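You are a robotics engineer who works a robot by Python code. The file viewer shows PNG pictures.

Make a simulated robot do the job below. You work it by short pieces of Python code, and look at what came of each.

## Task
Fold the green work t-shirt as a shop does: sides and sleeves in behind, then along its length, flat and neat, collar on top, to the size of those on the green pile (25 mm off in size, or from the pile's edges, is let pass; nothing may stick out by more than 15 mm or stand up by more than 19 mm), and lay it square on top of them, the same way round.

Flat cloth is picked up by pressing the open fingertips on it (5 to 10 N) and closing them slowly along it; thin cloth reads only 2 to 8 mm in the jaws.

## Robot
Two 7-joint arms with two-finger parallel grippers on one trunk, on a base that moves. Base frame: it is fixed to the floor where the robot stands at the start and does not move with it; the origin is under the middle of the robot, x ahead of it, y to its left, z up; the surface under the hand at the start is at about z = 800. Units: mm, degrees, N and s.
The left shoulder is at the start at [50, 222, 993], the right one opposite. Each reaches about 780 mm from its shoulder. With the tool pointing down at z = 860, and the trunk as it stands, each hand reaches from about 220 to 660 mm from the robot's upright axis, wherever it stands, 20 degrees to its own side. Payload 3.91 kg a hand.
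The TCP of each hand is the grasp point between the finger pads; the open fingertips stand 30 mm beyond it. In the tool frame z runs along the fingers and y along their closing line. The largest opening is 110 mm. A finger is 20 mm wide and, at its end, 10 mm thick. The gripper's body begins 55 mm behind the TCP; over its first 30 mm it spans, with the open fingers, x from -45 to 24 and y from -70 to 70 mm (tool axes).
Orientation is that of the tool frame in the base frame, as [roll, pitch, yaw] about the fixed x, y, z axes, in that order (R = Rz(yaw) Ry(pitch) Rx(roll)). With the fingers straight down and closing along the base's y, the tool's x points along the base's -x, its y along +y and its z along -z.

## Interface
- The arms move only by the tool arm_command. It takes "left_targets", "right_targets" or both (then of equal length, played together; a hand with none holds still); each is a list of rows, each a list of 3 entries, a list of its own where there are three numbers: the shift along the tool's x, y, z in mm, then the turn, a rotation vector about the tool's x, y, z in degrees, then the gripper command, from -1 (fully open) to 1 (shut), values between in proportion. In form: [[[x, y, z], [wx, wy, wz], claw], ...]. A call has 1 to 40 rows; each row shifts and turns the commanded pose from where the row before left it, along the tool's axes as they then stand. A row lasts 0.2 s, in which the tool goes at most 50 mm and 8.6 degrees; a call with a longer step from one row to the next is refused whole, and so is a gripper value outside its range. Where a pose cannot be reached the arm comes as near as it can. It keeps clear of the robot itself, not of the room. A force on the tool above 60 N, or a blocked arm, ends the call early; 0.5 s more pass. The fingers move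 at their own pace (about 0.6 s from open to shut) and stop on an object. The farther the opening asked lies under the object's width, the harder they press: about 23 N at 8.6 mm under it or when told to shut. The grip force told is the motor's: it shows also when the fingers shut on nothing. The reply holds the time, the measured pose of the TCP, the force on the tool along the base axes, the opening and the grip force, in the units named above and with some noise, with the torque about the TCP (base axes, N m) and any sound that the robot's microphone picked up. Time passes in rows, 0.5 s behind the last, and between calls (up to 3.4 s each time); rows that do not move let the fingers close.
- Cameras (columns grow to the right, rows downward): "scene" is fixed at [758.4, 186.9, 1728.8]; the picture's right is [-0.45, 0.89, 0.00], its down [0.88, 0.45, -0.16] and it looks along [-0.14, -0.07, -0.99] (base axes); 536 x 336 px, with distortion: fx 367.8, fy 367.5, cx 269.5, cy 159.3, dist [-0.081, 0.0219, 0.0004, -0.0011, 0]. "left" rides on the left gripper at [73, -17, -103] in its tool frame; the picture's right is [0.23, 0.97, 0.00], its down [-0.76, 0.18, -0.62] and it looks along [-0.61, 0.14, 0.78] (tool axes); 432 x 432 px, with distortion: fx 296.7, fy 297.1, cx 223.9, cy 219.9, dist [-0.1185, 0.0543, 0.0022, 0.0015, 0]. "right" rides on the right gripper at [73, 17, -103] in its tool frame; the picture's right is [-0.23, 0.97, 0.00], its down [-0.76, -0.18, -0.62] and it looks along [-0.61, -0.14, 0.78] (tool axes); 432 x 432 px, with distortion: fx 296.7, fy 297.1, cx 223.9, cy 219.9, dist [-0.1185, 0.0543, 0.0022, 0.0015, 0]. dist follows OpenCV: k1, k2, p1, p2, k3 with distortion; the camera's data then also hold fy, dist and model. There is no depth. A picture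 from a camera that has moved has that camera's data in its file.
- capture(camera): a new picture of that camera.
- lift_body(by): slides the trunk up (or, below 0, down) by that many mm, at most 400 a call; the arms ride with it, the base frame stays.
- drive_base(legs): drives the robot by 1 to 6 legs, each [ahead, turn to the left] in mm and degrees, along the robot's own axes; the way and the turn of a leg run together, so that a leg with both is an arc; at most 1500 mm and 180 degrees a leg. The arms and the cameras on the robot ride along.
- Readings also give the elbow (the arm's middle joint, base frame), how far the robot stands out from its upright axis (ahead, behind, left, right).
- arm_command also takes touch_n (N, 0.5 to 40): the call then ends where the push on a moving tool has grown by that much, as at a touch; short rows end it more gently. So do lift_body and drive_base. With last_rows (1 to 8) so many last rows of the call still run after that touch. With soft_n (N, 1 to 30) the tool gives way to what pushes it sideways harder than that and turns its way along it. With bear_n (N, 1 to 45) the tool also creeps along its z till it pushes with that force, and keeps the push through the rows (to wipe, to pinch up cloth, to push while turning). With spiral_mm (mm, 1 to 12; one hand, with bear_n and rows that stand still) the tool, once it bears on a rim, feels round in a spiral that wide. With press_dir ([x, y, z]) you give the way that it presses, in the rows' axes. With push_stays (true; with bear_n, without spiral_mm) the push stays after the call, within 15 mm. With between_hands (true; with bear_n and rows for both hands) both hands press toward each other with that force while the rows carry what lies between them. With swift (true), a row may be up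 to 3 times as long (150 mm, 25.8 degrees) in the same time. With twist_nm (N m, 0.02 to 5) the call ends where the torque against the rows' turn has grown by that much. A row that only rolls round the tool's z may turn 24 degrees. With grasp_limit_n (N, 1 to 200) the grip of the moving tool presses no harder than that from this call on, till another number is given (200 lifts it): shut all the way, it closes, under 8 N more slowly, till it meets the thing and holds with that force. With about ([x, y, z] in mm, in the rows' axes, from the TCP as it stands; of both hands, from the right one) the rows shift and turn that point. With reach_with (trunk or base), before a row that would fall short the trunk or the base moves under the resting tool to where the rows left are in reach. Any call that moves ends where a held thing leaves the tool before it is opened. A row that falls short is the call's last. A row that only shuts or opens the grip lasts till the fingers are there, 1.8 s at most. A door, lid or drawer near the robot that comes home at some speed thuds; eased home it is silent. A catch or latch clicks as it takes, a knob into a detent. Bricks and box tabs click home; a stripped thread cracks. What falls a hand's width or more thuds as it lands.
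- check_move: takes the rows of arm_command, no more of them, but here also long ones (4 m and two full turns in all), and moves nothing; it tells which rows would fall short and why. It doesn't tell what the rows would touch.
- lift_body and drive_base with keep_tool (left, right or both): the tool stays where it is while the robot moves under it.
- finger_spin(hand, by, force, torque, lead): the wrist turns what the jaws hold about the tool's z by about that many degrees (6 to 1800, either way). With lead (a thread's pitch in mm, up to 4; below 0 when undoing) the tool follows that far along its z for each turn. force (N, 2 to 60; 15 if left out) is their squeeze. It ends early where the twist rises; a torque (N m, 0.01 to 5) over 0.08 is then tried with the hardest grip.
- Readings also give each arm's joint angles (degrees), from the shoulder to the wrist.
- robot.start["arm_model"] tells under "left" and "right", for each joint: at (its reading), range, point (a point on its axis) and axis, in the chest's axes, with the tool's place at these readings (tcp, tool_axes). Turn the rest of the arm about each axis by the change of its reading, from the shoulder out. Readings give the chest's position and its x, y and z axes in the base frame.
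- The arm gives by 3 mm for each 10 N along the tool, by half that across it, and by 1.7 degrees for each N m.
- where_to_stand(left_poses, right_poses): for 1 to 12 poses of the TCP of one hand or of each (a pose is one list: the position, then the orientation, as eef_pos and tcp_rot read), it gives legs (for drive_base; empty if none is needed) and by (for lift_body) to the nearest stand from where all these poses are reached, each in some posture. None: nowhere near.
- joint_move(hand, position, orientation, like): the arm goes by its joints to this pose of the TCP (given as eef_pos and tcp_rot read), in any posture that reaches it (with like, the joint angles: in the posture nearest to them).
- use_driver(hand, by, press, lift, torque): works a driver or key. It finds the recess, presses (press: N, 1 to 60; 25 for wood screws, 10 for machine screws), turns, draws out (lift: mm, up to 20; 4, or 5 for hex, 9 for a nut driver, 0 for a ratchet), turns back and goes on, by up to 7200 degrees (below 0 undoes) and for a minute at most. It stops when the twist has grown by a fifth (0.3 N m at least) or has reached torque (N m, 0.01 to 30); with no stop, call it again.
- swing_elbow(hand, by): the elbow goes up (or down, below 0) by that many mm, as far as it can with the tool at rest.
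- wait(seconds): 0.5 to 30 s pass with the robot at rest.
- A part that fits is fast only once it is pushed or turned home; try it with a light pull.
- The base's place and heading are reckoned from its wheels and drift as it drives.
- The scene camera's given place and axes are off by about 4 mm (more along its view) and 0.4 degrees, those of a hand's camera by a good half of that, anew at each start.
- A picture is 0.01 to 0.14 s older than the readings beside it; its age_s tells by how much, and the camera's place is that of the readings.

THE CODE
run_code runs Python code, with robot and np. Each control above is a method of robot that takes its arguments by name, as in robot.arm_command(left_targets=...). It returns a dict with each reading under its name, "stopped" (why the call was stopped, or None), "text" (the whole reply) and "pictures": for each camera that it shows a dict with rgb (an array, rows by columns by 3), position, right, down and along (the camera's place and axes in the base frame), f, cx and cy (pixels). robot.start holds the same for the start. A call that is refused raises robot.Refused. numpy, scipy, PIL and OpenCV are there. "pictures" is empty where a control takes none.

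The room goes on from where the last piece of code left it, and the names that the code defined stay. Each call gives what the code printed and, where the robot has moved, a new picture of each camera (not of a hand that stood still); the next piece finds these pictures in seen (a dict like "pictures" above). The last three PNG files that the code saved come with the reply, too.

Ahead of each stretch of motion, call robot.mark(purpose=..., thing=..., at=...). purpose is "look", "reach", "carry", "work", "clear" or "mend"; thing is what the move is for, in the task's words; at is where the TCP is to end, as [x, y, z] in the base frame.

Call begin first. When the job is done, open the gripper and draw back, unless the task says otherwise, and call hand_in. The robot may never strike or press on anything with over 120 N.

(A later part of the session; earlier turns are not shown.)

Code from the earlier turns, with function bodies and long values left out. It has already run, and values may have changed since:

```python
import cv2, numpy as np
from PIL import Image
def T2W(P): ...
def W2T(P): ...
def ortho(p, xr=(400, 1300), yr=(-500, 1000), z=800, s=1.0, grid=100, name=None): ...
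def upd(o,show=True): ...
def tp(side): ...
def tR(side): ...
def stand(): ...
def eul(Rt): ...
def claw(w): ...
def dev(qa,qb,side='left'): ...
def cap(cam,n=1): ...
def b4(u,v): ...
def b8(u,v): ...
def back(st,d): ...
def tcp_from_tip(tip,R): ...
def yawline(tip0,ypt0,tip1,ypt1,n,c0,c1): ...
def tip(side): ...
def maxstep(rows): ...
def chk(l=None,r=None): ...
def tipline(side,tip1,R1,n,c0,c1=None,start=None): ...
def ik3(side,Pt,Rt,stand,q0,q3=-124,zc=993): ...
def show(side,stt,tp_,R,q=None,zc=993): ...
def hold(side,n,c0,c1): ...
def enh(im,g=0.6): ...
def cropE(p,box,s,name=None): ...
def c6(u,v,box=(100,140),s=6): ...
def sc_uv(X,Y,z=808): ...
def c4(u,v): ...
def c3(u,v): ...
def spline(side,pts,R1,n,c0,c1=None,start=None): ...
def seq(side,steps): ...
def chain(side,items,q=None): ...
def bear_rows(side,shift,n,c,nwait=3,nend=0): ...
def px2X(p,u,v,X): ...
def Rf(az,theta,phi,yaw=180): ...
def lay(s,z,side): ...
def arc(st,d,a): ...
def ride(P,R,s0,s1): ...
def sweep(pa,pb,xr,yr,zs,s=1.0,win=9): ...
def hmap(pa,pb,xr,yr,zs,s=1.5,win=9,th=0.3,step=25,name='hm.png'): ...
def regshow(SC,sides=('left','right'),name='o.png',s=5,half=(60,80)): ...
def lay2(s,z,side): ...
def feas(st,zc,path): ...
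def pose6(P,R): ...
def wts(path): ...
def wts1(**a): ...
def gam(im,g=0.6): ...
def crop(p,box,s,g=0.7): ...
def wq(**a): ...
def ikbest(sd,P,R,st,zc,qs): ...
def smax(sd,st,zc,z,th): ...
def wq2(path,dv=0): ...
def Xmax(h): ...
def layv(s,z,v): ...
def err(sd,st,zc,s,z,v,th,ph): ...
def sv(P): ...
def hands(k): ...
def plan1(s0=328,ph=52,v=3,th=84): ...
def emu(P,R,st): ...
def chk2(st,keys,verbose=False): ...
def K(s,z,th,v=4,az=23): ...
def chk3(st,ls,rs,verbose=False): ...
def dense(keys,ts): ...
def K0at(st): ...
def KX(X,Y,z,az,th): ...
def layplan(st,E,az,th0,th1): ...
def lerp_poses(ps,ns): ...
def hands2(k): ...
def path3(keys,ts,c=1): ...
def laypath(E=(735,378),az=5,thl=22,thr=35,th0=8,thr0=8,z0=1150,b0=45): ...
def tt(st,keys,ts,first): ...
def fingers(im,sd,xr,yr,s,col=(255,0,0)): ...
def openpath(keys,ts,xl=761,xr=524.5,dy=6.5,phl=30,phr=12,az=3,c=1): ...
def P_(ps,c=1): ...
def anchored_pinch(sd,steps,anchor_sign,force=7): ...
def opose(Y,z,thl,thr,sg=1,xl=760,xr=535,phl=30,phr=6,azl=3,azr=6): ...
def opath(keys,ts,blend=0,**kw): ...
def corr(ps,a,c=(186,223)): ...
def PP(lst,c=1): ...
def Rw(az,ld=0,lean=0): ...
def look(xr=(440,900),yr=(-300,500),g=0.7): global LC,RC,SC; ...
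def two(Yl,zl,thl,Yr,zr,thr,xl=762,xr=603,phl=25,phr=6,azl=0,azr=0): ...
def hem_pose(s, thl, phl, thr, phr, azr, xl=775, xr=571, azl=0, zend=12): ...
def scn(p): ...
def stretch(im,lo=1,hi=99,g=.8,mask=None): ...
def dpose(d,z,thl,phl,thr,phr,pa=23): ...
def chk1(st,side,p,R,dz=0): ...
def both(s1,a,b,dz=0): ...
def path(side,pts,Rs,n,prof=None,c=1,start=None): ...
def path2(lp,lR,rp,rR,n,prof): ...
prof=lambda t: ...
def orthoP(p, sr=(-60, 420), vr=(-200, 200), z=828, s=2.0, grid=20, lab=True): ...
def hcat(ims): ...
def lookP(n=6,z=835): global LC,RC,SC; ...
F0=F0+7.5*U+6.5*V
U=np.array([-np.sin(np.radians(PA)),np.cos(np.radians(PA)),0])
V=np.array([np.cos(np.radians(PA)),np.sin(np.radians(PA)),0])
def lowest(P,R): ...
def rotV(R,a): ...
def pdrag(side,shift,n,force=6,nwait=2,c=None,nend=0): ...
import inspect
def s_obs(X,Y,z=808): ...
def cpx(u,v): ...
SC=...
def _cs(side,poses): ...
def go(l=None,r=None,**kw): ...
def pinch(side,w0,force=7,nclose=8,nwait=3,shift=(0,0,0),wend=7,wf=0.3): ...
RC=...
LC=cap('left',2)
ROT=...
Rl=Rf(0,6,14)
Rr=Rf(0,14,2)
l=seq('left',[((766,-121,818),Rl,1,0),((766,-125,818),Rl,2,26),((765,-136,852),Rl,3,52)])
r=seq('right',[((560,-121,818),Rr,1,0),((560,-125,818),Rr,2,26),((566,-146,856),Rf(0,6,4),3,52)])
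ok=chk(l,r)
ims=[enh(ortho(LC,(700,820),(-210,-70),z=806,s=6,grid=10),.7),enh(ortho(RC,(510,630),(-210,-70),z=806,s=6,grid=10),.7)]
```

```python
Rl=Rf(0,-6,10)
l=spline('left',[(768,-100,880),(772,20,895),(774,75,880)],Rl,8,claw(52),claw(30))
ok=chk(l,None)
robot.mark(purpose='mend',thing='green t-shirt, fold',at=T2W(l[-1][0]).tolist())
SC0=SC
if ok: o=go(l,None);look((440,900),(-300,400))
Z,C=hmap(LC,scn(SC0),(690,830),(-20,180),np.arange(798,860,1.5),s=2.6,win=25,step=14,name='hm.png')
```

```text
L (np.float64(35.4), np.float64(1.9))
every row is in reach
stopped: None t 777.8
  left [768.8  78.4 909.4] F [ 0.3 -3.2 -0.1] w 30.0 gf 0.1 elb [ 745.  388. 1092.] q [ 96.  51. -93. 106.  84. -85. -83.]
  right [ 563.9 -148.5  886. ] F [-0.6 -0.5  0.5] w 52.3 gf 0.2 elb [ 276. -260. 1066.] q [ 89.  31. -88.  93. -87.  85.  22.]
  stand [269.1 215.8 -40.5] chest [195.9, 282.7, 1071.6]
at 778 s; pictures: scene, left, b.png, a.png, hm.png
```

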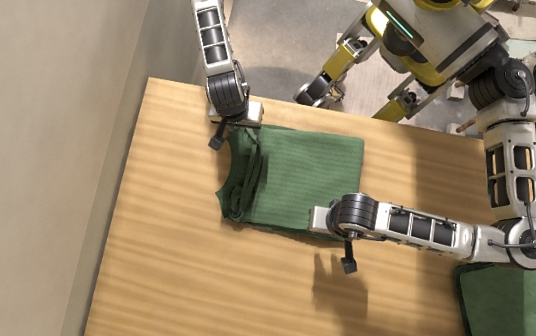

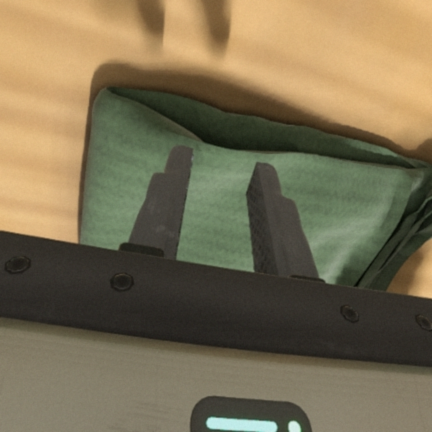

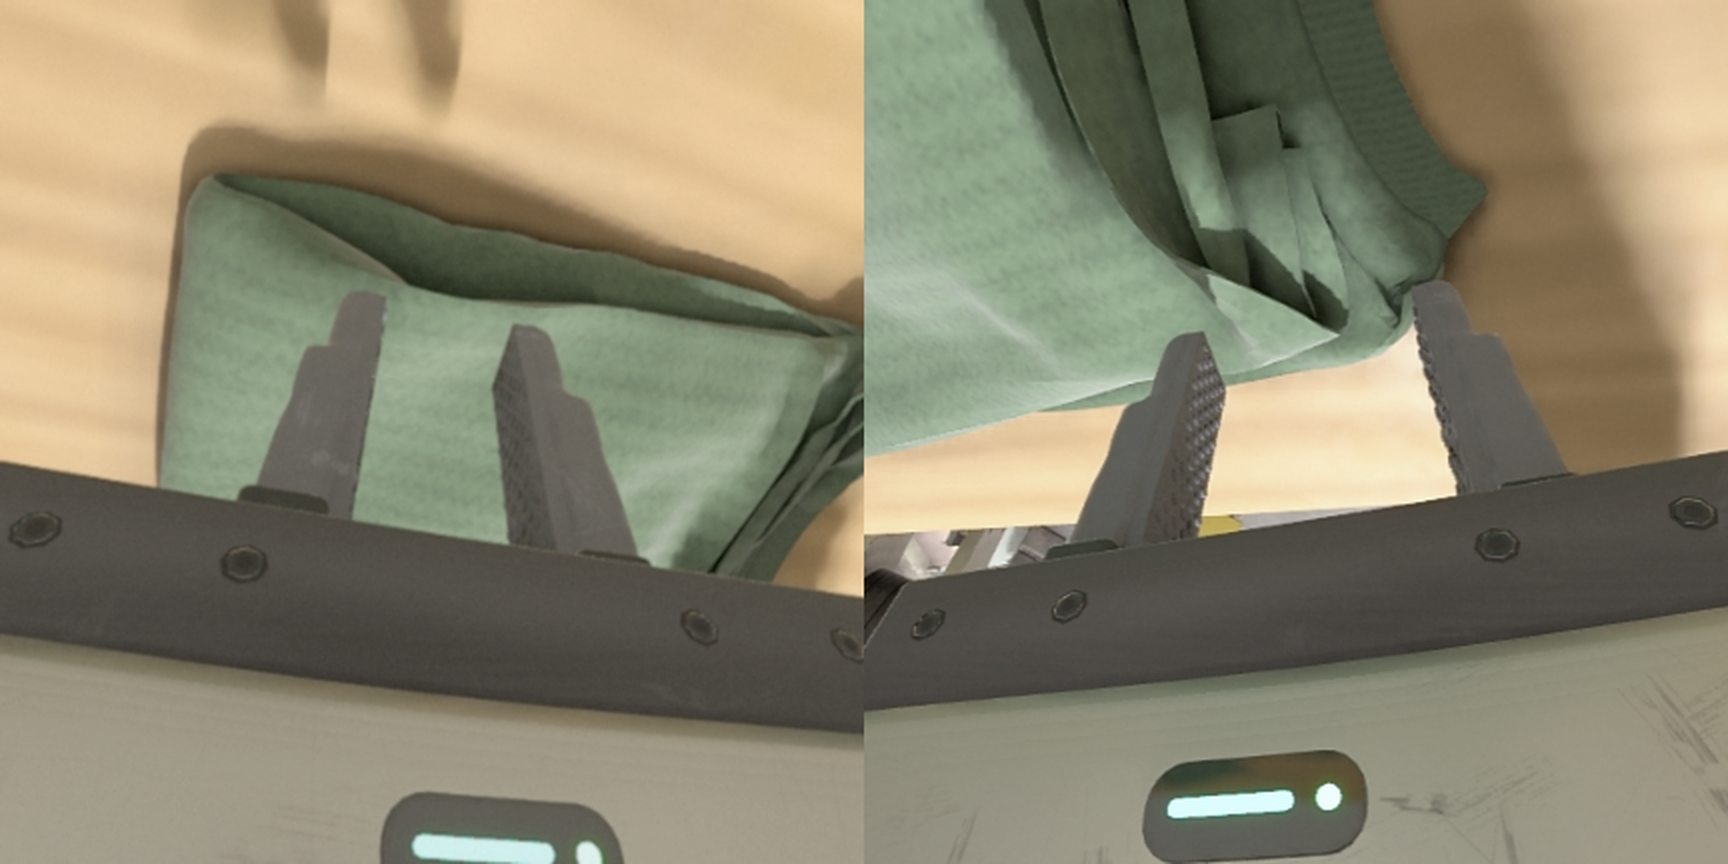

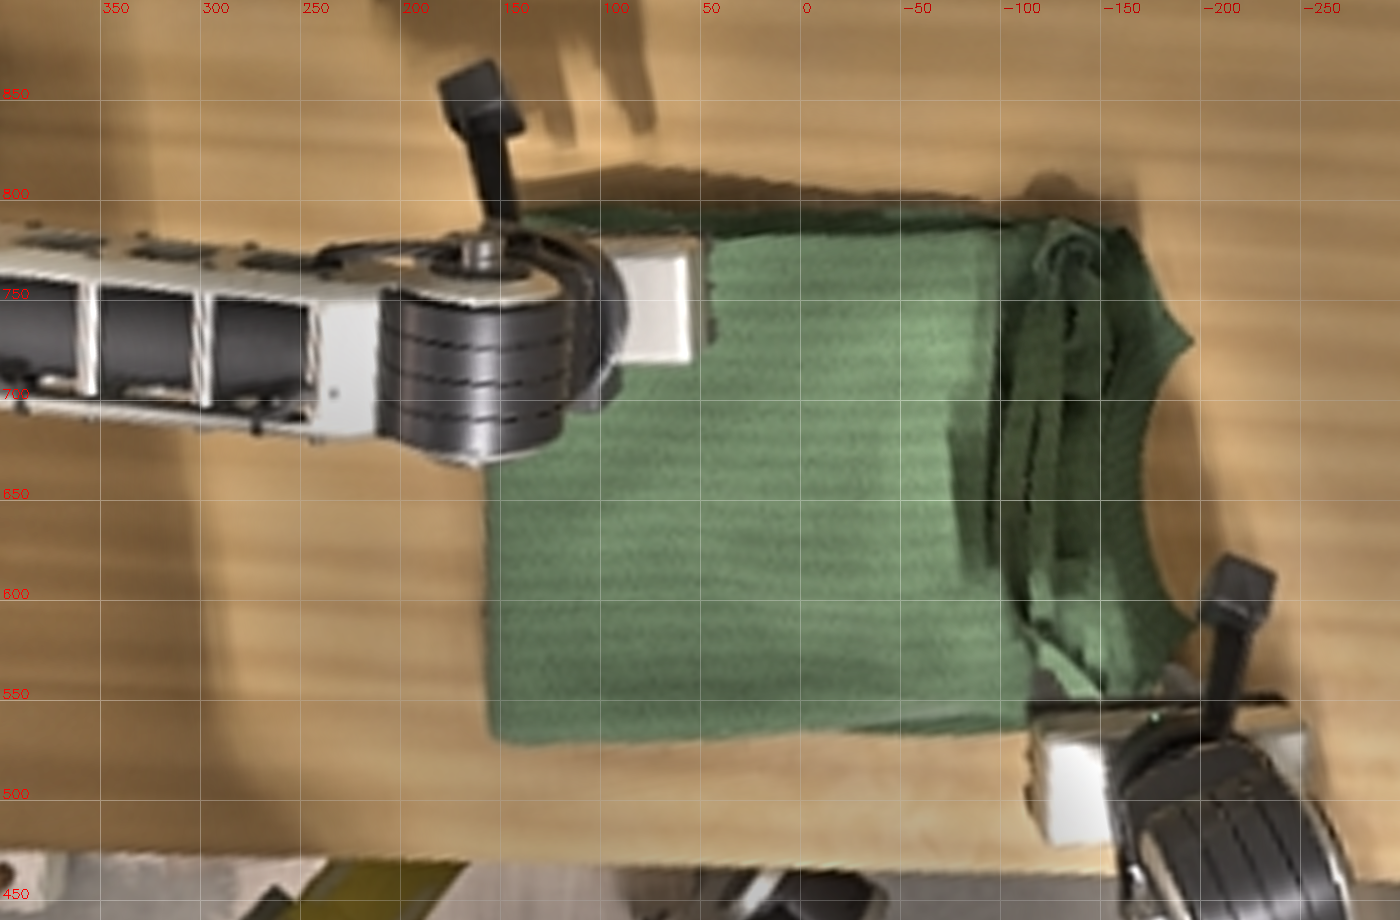

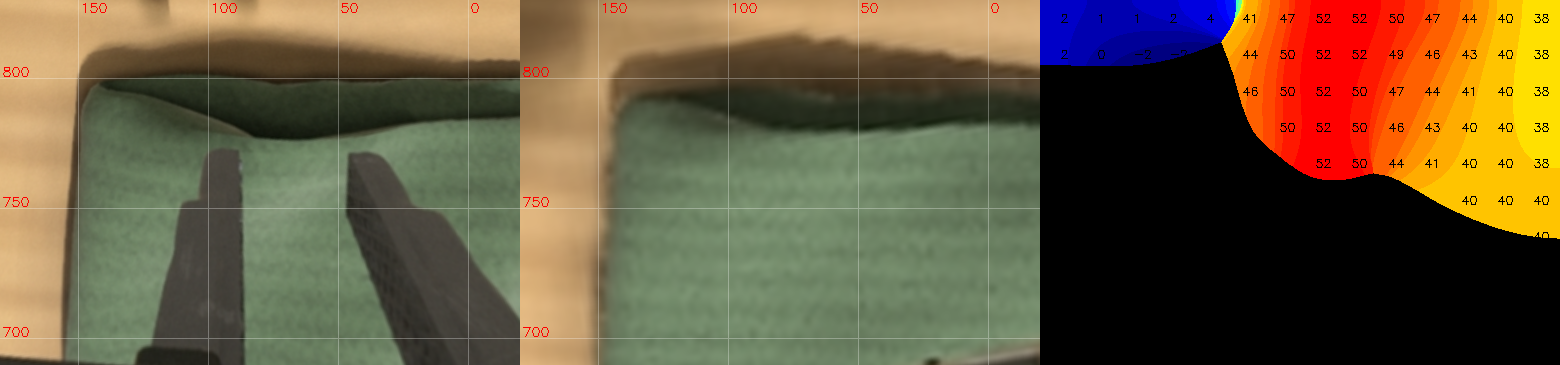

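```python
Rl=Rf(0,0,6)
l=seq('left',[((776,98,845),Rl,2,40),((776,102,816),Rl,2,40)])
robot.mark(purpose='work',thing='green t-shirt, fold',at=T2W(l[-1][0]).tolist())
go(l,None)
pdrag('left',(0,0,0),1,force=9,nwait=4,c=claw(40));print(tip('left').round(1))
look((440,900),(-300,400));Image.open('a.png').save('d.png')
l=seq('left',[((776,100,885),Rf(0,-4,8),3,40)])
go(l,None);look((440,900),(-300,400))
```

```text
stopped: None t 778.9
  left [773.3 102.1 846.5] F [1.3 0.3 2.4] w 40.2 gf 0.1 elb [ 746.  388. 1074.] q [ 91.  51. -99. 103.  83. -83. -87.]
  right [ 563.9 -148.7  885.8] F [ 0.2 -0.1  1.1] w 52.3 gf 0.2 elb [ 276. -260. 1067.] q [ 89.  31. -88.  93. -87.  85.  22.]
  stand [269.1 215.8 -40.5] chest [195.9, 282.5, 1071.9]
stopped: None t 780.1
  left [773.  101.7 841.1] F [0.4 1.7 5.7] w 40.2 gf 0.3 elb [ 746.  387. 1071.] q [ 91.  51. -99. 103.  82. -82. -87.]
  right [ 563.6 -148.6  886. ] F [ 0.  -0.2  1.1] w 52.3 gf 0.1 elb [ 276. -260. 1067.] q [ 89.  31. -88.  93. -87.  85.  22.]
  stand [269.1 215.8 -40.5] chest [195.6, 282.5, 1072.0]
[776.2 101.7 811.3]
stopped: None t 781.2
  left [772.  101.6 912.3] F [ 1.2 -0.1 -1.3] w 40.2 gf 0.1 elb [ 743.  402. 1093.] q [ 97.  54. -93. 107.  86. -88. -86.]
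  right [ 563.9 -148.7  885.8] F [ 0.3 -0.4  1.1] w 52.3 gf 0.1 elb [ 276. -260. 1067.] q [ 89.  31. -88.  93. -87.  85.  22.]
  stand [269.1 215.8 -40.5] chest [196.0, 282.4, 1071.9]
at 781 s; pictures: scene, left, d.png, b.png, a.png
```

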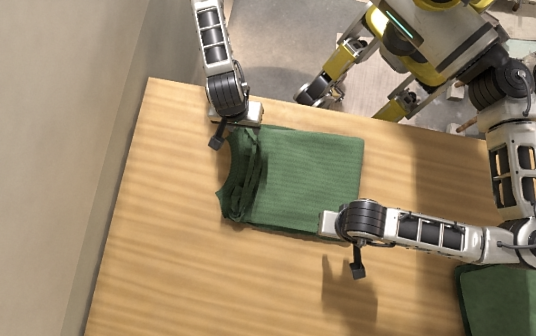

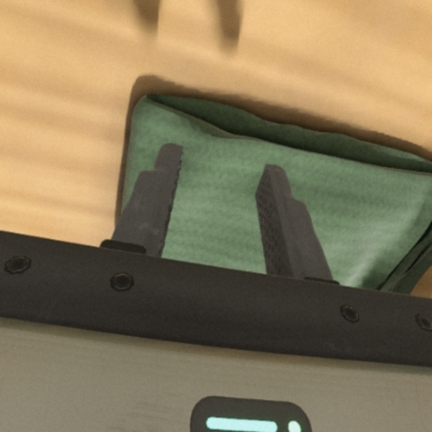

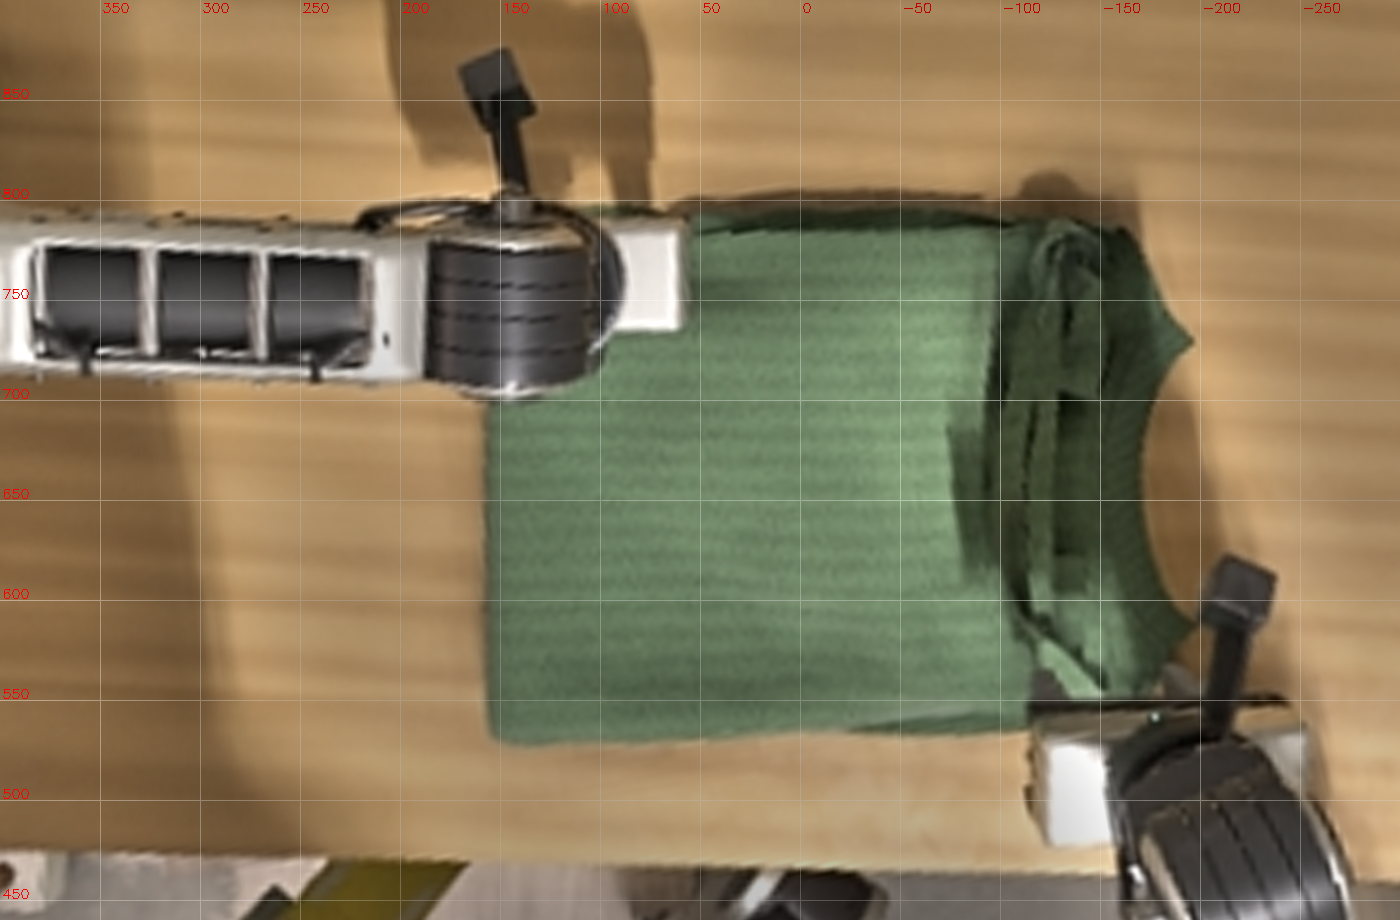

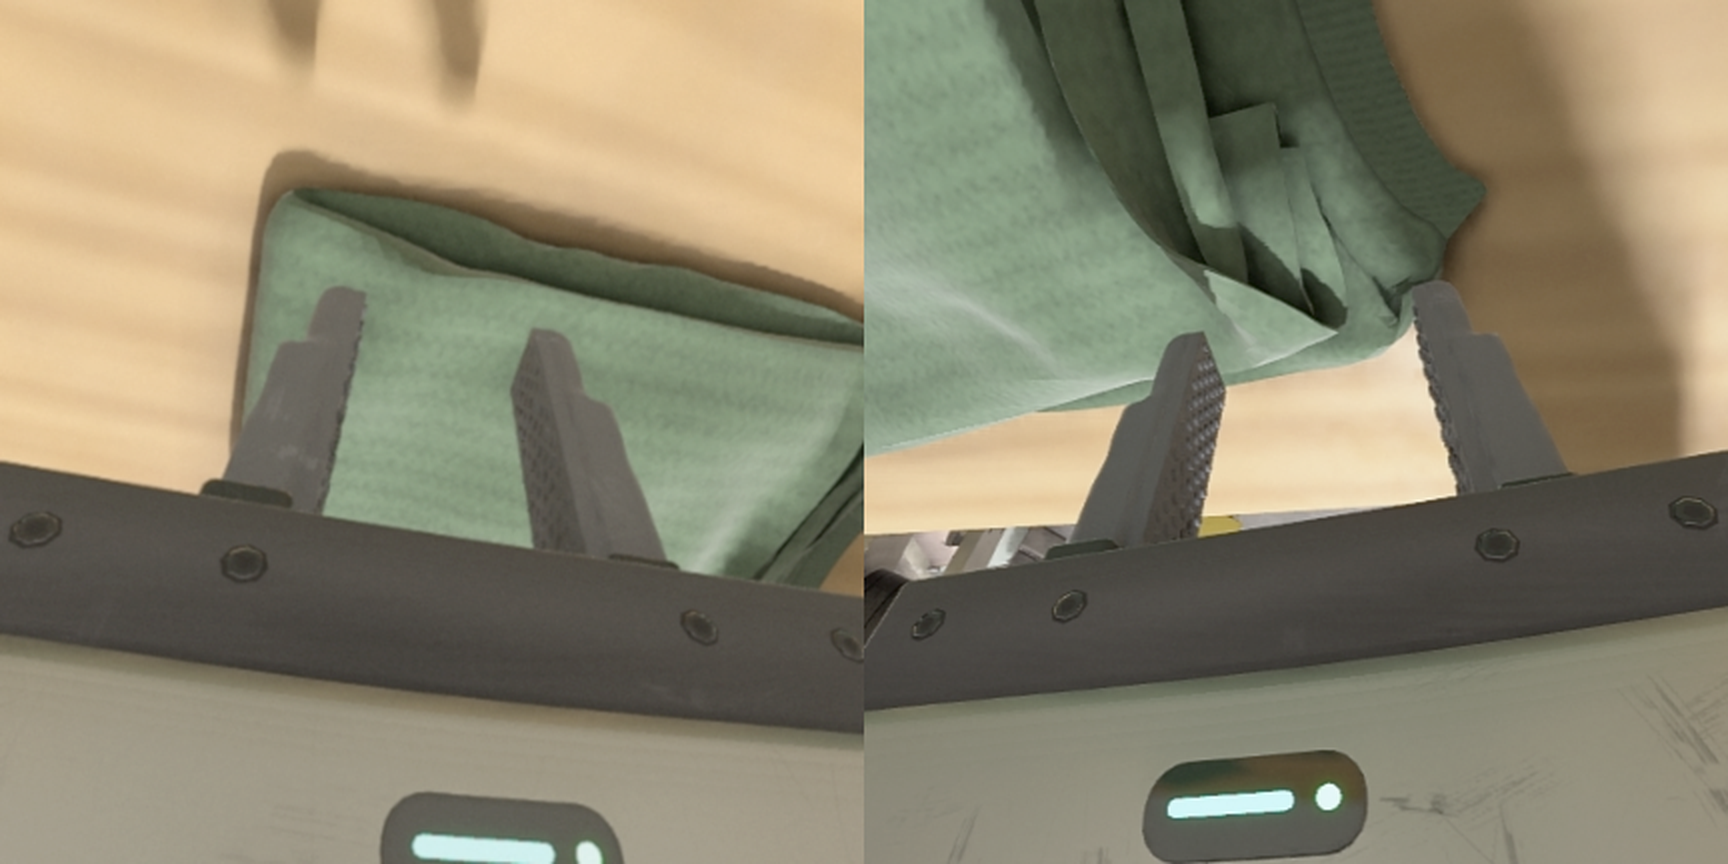

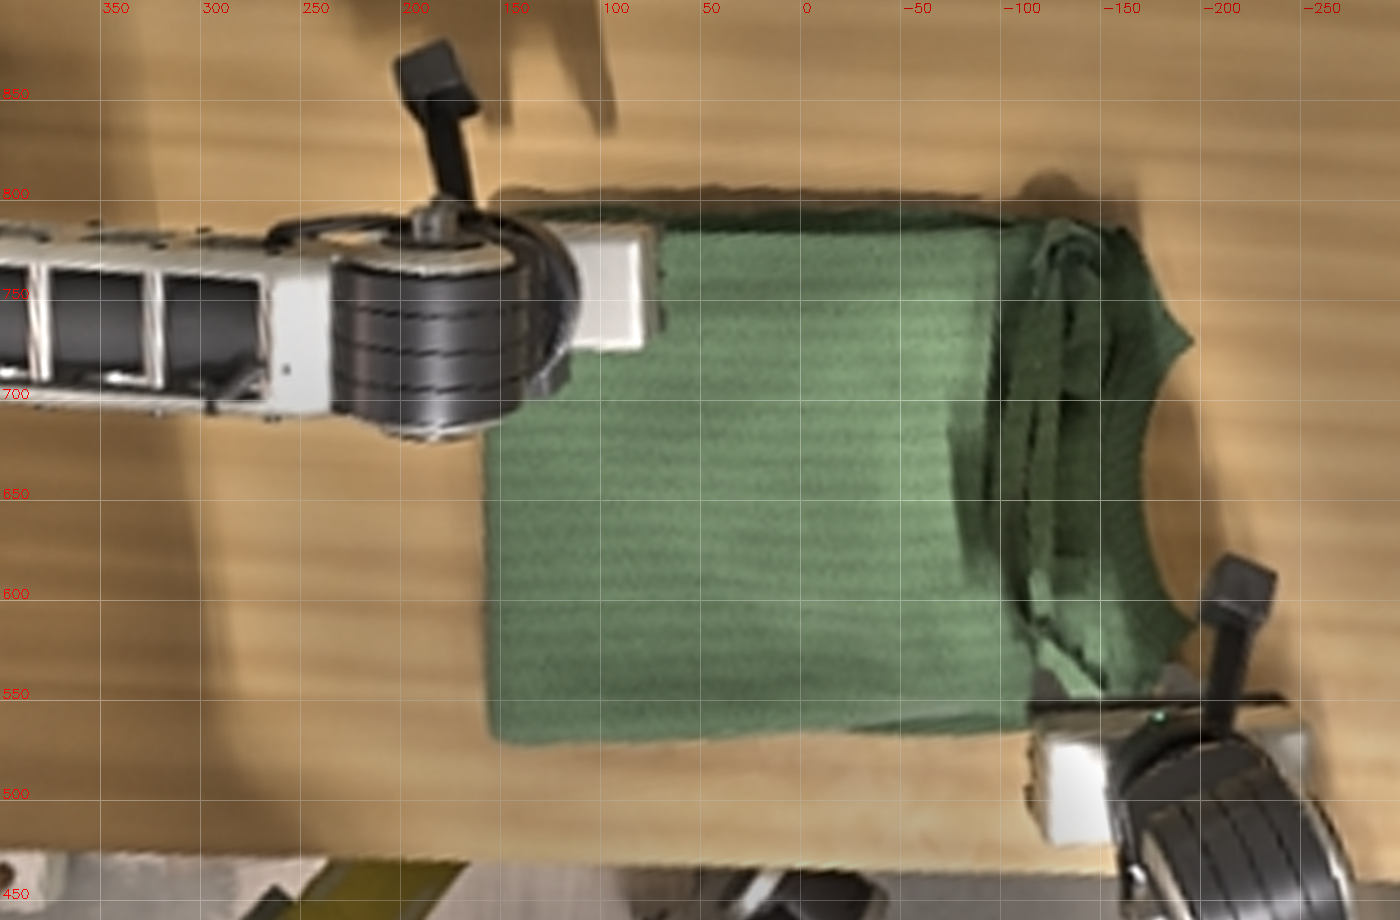

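```python
Z,C=hmap(RC,scn(SC),(530,670),(-200,-20),np.arange(798,860,1.5),s=2.9,win=17,step=12,name='hm.png')
Image.fromarray(enh(RC['rgb'],.6)[0:230,0:340]).resize((1530,1035),Image.LANCZOS).save('c.png')
print(W2T(RC['position']).round())
```

```text
[ 629. -177.  991.]
at 781 s; pictures: hm.png, c.png
```

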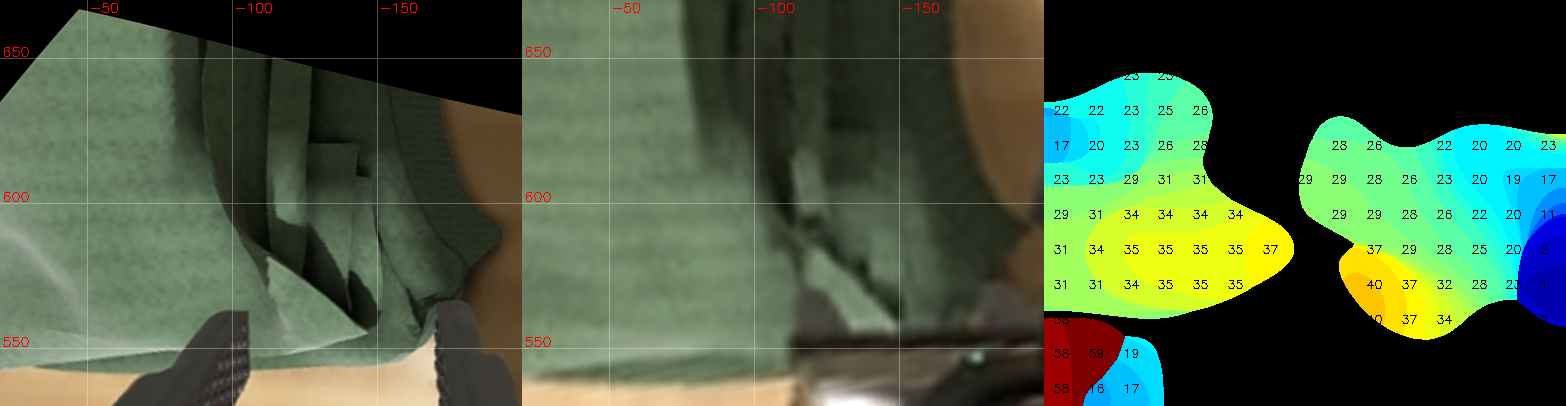

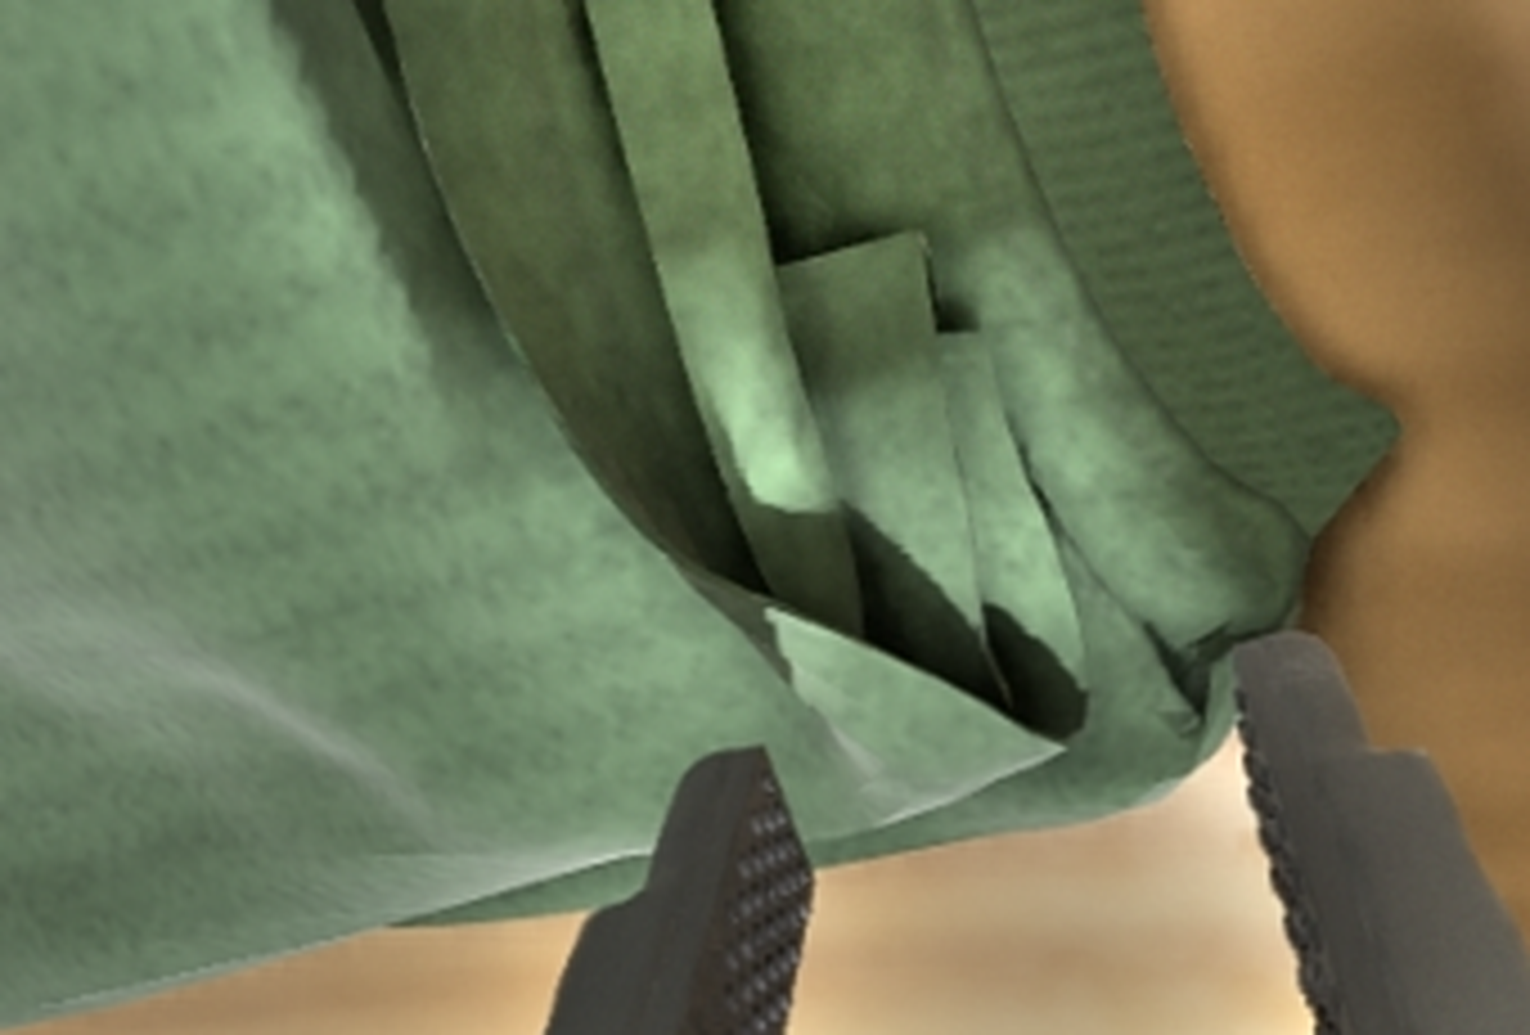

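```python
Rs=Rf(0,18,4)
r=spline('right',[(610,-100,868),(652,-56,842)],Rs,5,claw(52),claw(14))
r+=spline('right',[(654,-62,822),(655,-100,817),(655,-146,812)],Rs,6,claw(14),claw(14),start=(np.array([652,-56,842.]),Rs))
Rr=Rf(0,6,4)
r+=spline('right',[(640,-150,842),(590,-125,856),(560,-112,846)],Rr,7,claw(14),claw(66),start=(np.array([655,-146,812.]),Rs))
Rl=Rf(0,6,14)
l=[(tp('left'),tR('left'),claw(40))]*10+spline('left',[(772,0,880),(766,-108,850)],Rl,8,claw(40),claw(62))
ok=chk(l,r)
robot.mark(purpose='work',thing='green t-shirt, hem',at=T2W(r[10][0]).tolist())
if ok: o=go(l,r);look((440,900),(-300,400))
ims=[enh(ortho(LC,(700,820),(-210,-70),z=806,s=6,grid=10),.7),enh(ortho(RC,(510,630),(-210,-70),z=806,s=6,grid=10),.7)]
Image.fromarray(np.hstack(ims)).save('c.png')
```

```text
L (np.float64(32.1), np.float64(1.67))
R (np.float64(28.8), np.float64(2.79))
every row is in reach
stopped: None t 785.3
  left [ 759.7 -111.3  879.1] F [0.7 1.4 0.2] w 62.0 gf 0.1 elb [ 672.  155. 1079.] q [ 92.   2. -97.  48.  82. -91. -94.]
  right [ 558.3 -114.9  875.6] F [-2.  -0.4  1.3] w 66.3 gf 0.1 elb [ 283. -257. 1059.] q [ 88.  29. -88.  99. -89.  85.  30.]
  stand [269.1 215.8 -40.5] chest [195.9, 282.6, 1069.5]
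at 785 s; pictures: scene, right, left, b.png, a.png, c.png
```

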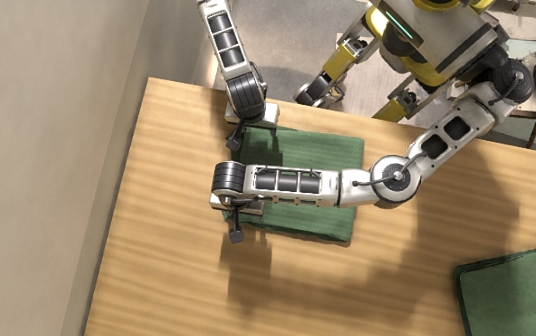

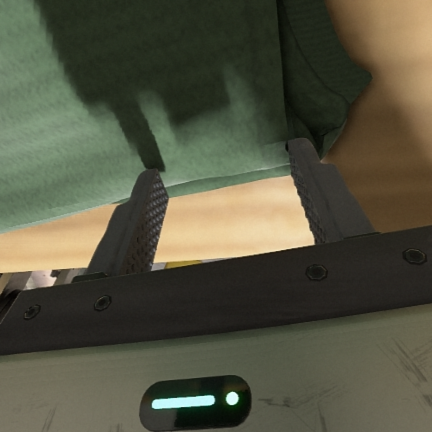

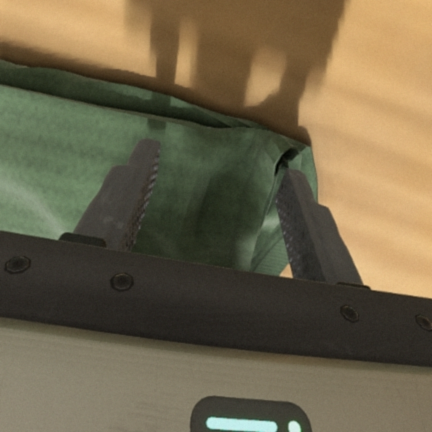

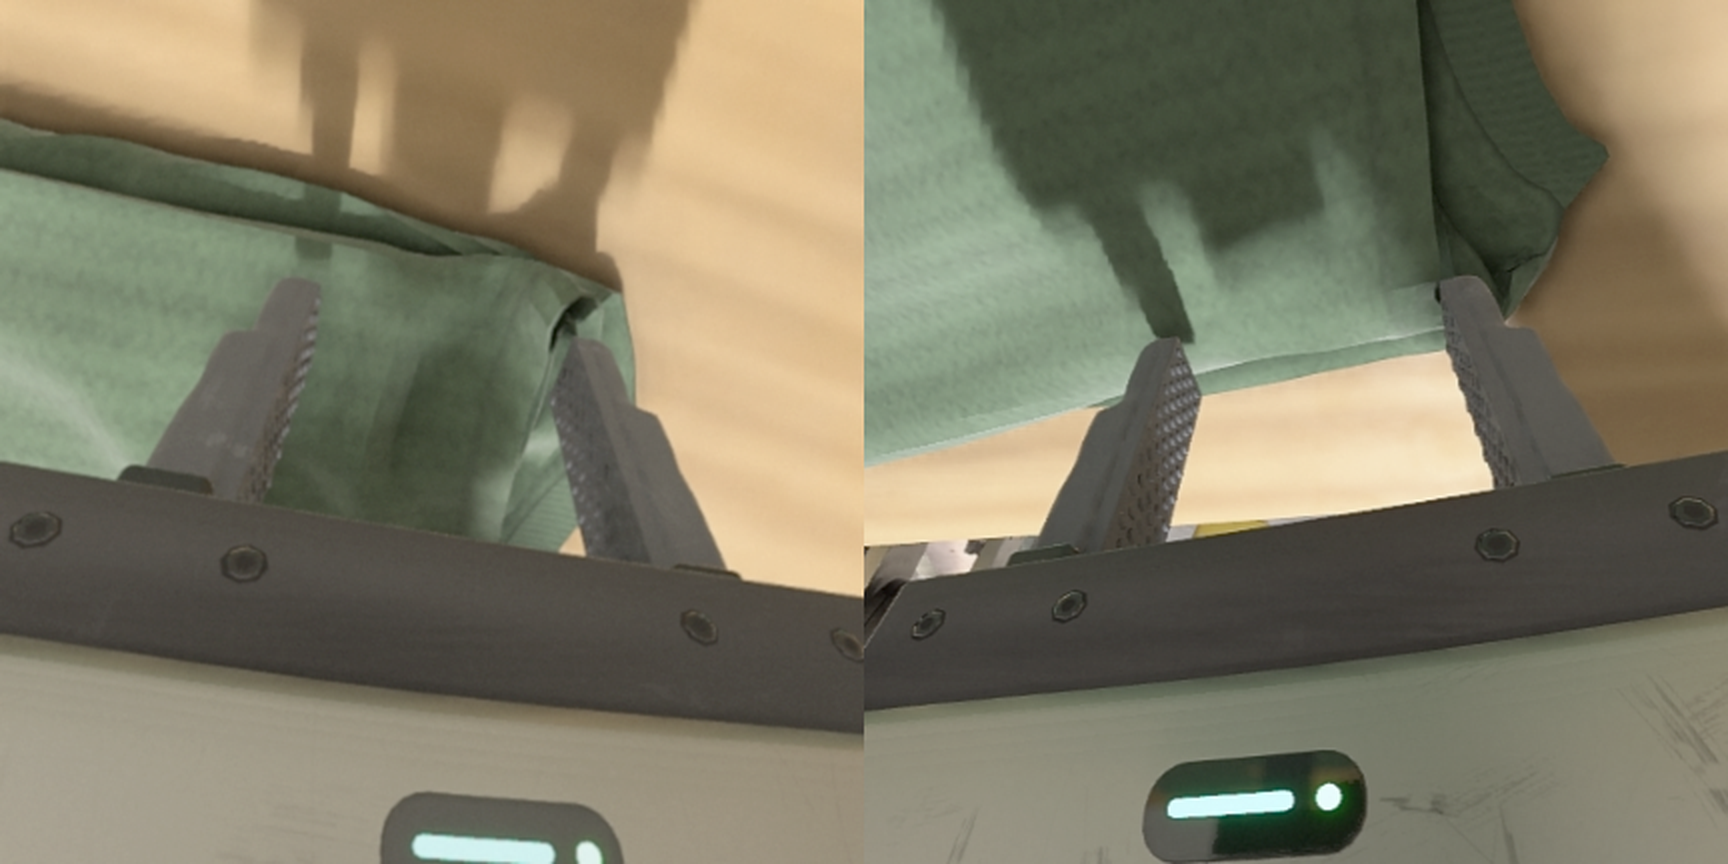

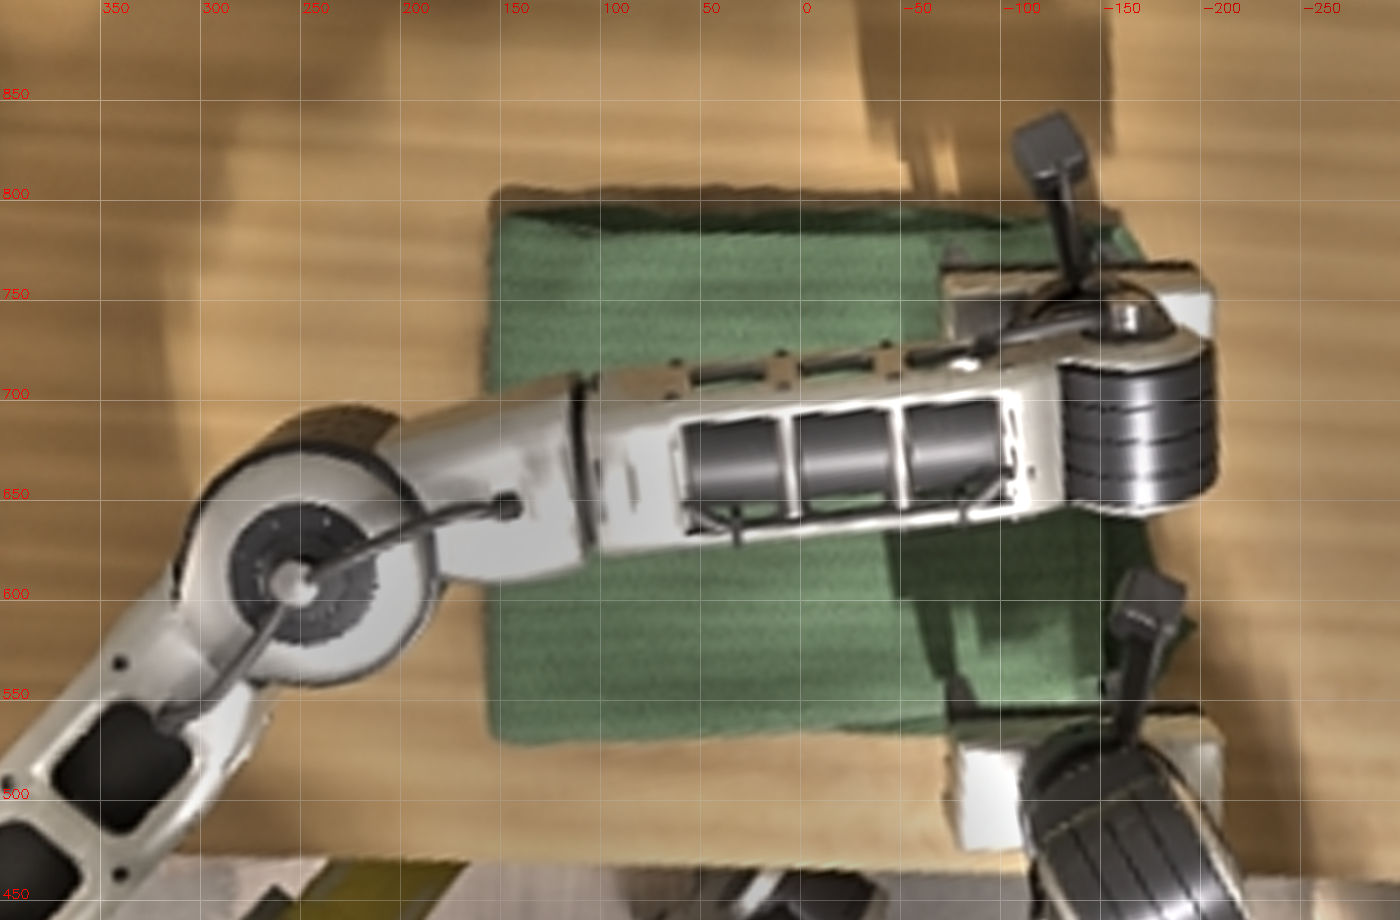

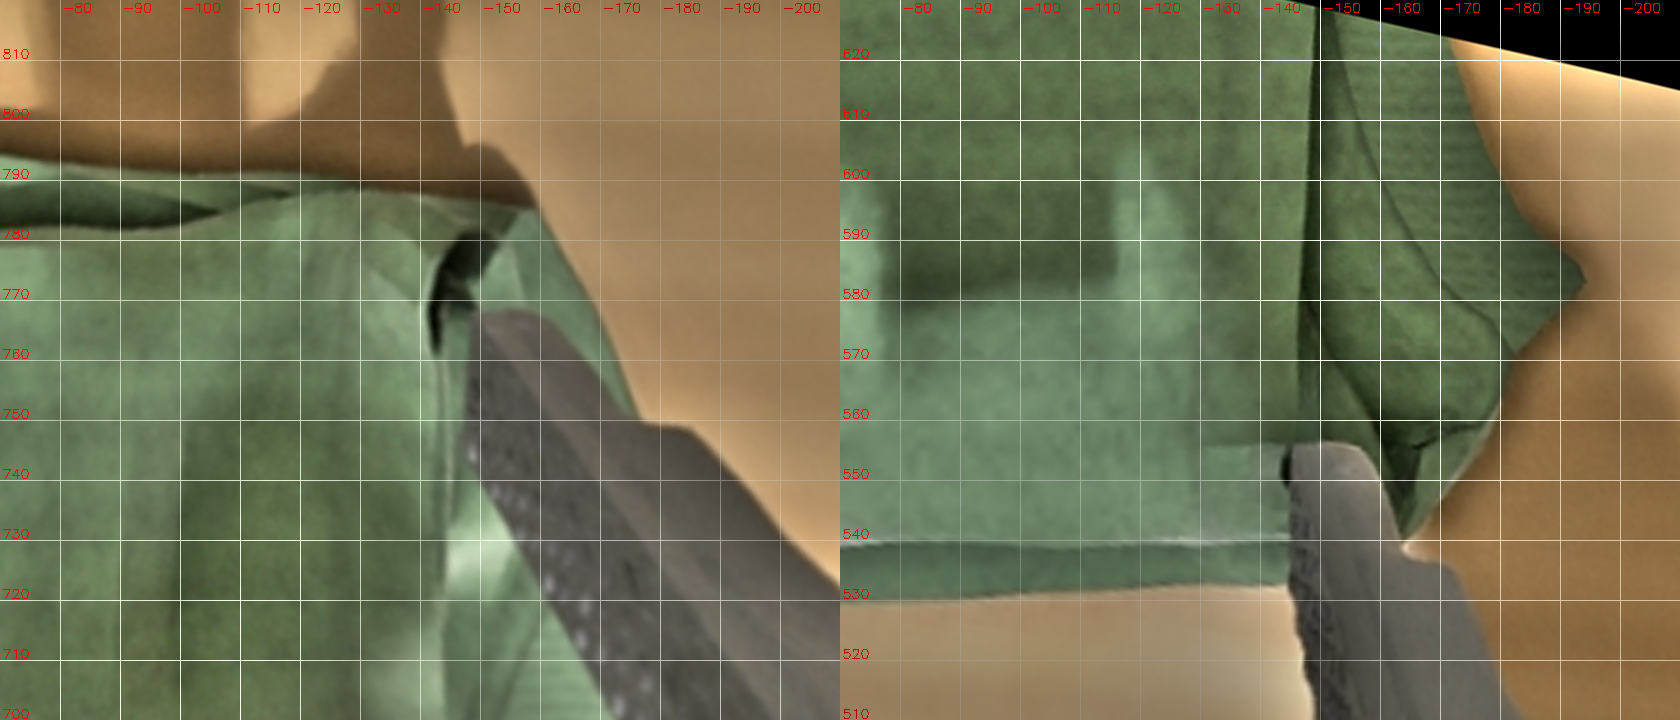

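```python
def rodsim(traj,T,L=0.271,c=0.04,mu=0.55,Mf=0.0,N=28,dt=1e-4,snaps=8,drag=1.0):
    g=9.81;ds=L/(N-1);B=g*c**3   # per unit mass-per-length
    y0=traj(0)[0];x=np.stack([y0+np.arange(N)*ds,np.zeros(N)],1);v=np.zeros_like(x);m=np.full(N,ds);m[-1]=ds/2
    ks=25.0**2/ds;thp=np.zeros(N-2);out=[];ts=np.linspace(0,T,snaps+1)[1:];k=0;maxsl=[]
    n=int(T/dt)
    for i in range(n):
        t=i*dt;p=np.array(traj(t));v[0]=(p-x[0])/dt
        e=x[1:]-x[:-1];l=np.hypot(e[:,0],e[:,1]);u=e/l[:,None];dv=v[1:]-v[:-1]
        f=(ks*(l-ds)+5*(dv*u).sum(1))[:,None]*u;F=np.zeros_like(x);F[:-1]+=f;F[1:]-=f
        a=np.unwrap(np.arctan2(u[:,1],u[:,0]));th=np.diff(a);nr=np.stack([-u[:,1],u[:,0]],1)/l[:,None]
        om=(dv*nr).sum(1);dth=np.diff(om)
        el=th-thp;lim=0.06;thp+=el-np.clip(el,-lim,lim)
        M=B/ds*(th+0.01*dth)+Mf*g*np.clip(el,-lim,lim)/lim
        q=np.zeros(N-1);q[1:]-=M;q[:-1]+=M;f=q[:,None]*nr;F[1:]+=f;F[:-1]-=f
        acc=F/m[:,None];acc[:,1]-=g;acc-=drag*v;v[1:]+=acc[1:]*dt
        hit=(x[:,1]+v[:,1]*dt<0);hit[0]=False
        jn=np.where(hit,-(x[:,1]/dt+v[:,1]),0);v[:,1]+=jn;v[:,0]-=np.sign(v[:,0])*np.minimum(np.abs(v[:,0]),mu*jn)
        x+=v*dt
        if k<len(ts) and t>=ts[k]-2*dt: out.append(x.copy());k+=1
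    return out
def tuck(x):
    e=np.diff(x[:,0]);i=np.argmin(x[:,0]);return (x[-1,0]-x[i,0])*1000
def mk(pts,speed):
    P=np.array(pts,float)/1000;d=np.r_[0,np.cumsum(np.linalg.norm(np.diff(P,axis=0),axis=1))]
    sp=np.array(speed if np.ndim(speed) else [speed]*(len(P)-1))/1000;tt=np.r_[0,np.cumsum(np.diff(d)/sp)]
    tg=np.arange(-0.3,tt[-1]+1.5,0.002);Q=np.stack([np.interp(tg,tt+0.1,P[:,j]) for j in(0,1)],1)
    from scipy.ndimage import uniform_filter1d as uf
    Q=uf(uf(Q,60,axis=0,mode='nearest'),60,axis=0,mode='nearest')
    return (lambda t:(np.interp(t,tg,Q[:,0]),np.interp(t,tg,Q[:,1]))),tt[-1]+0.7
import time;t0=time.time()
for c,Mf in [(0.035,0),(0.05,0),(0.035,2e-4),(0.035,5e-4)]:
    tr,T=mk([(0,0),(100,110),(200,150),(480,150)],250);o_=rodsim(tr,T,L=0.257,c=c,Mf=Mf,snaps=4,dt=1.5e-4);print(c,Mf,[round(tuck(x)) for x in o_],round(time.time()-t0))
```

```text
0.035 0 [168, 85, 0, 0] 1
0.05 0 [111, 91, 67, 94] 3
0.035 0.0002 [171, 86, 0, 0] 4
0.035 0.0005 [174, 88, 0, 0] 5
at 785 s; pictures: none, as the robot has not moved
```

```python
import matplotlib;matplotlib.use('Agg')
def run(pts,sp,**k):
    tr,T=mk(pts,sp);o_=rodsim(tr,T,snaps=14,dt=1.5e-4,**k);return o_
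try:
    import matplotlib.pyplot as plt;HAVE=True
except Exception as e: HAVE=False
for c,mu,Mf in [(0.045,0.55,0),(0.05,0.55,0),(0.042,0.4,2e-4),(0.05,0.7,3e-4)]:
    row=[]
    for nm,pts,sp in [('150 slow',[(0,0),(100,110),(200,150),(520,150)],250),('190 slow',[(0,0),(100,110),(260,190),(520,190)],250),('220 slow',[(0,0),(100,110),(280,220),(520,220)],250),
                      ('150 fast',[(0,0),(100,110),(160,140),(520,150)],[250,250,650]),('190 fast',[(0,0),(100,110),(160,150),(340,195),(520,150)],[250,250,650,650])]:
        o_=run(pts,sp,L=0.271,c=c,mu=mu,Mf=Mf);row.append((nm,round(tuck(o_[-1]))))
    print(c,mu,Mf,row)
```

```text
Traceback (most recent call last):
  File "code307", line 1, in <module>
    import matplotlib;matplotlib.use('Agg')
    ^^^^^^^^^^^^^^^^^
ModuleNotFoundError: No module named 'matplotlib'
at 785 s; pictures: none, as the robot has not moved
```

```python
def run(pts,sp,**k):
    tr,T=mk(pts,sp);o_=rodsim(tr,T,snaps=14,dt=1.5e-4,**k);return o_
for c,mu,Mf in [(0.045,0.55,0),(0.05,0.55,0),(0.042,0.4,2e-4),(0.05,0.7,3e-4)]:
    row=[]
    for nm,pts,sp in [('150 slow',[(0,0),(100,110),(200,150),(520,150)],250),('190 slow',[(0,0),(100,110),(260,190),(520,190)],250),('220 slow',[(0,0),(100,110),(280,220),(520,220)],250),
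                      ('150 fast',[(0,0),(100,110),(160,140),(520,150)],[250,250,650]),('190 fast',[(0,0),(100,110),(160,150),(340,195),(520,150)],[250,250,650,650])]:
        o_=run(pts,sp,L=0.271,c=c,mu=mu,Mf=Mf);row.append((nm,round(tuck(o_[-1]))))
    print(c,mu,Mf,row)
```

```text
0.045 0.55 0 [('150 slow', 0), ('190 slow', 0), ('220 slow', 0), ('150 fast', 0), ('190 fast', 0)]
0.05 0.55 0 [('150 slow', 79), ('190 slow', 81), ('220 slow', 0), ('150 fast', 85), ('190 fast', 81)]
0.042 0.4 0.0002 [('150 slow', 0), ('190 slow', 0), ('220 slow', 0), ('150 fast', 0), ('190 fast', 0)]
0.05 0.7 0.0003 [('150 slow', 0), ('190 slow', 0), ('220 slow', 0), ('150 fast', 0), ('190 fast', 0)]
at 785 s; pictures: none, as the robot has not moved
```

```python
for c,mu in [(0.05,0.55),(0.055,0.55),(0.05,0.4)]:
    row=[]
    for H,yb in [(200,330),(215,330),(230,330),(245,330),(215,400),(230,400),(230,280)]:
        pts=[(0,0),(80,70),(150,90),(yb-15,H),(yb+15,H),(yb+150,110),(yb+220,80)]
        o_=run(pts,250,L=0.271,c=c,mu=mu);row.append((H,yb,round(tuck(o_[-1])),round(o_[-1][-1,0]*1000)))
    print(c,mu,row)
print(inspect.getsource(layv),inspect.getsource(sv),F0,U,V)
print(layv(256,835,100),layv(256,835,-106))
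```

```text
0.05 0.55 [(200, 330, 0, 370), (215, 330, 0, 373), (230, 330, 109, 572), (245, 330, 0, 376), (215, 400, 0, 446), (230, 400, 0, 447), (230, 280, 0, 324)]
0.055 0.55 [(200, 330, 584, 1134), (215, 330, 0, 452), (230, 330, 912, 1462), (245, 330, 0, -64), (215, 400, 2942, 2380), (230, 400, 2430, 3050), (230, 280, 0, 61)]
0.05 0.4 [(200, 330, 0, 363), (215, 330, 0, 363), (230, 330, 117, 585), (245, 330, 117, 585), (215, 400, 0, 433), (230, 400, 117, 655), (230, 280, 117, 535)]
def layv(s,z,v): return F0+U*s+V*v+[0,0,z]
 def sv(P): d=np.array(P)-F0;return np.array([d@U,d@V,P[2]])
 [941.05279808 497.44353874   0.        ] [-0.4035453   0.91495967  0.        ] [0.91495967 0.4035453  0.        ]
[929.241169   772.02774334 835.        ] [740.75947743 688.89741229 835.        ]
at 785 s; pictures: none, as the robot has not moved
```

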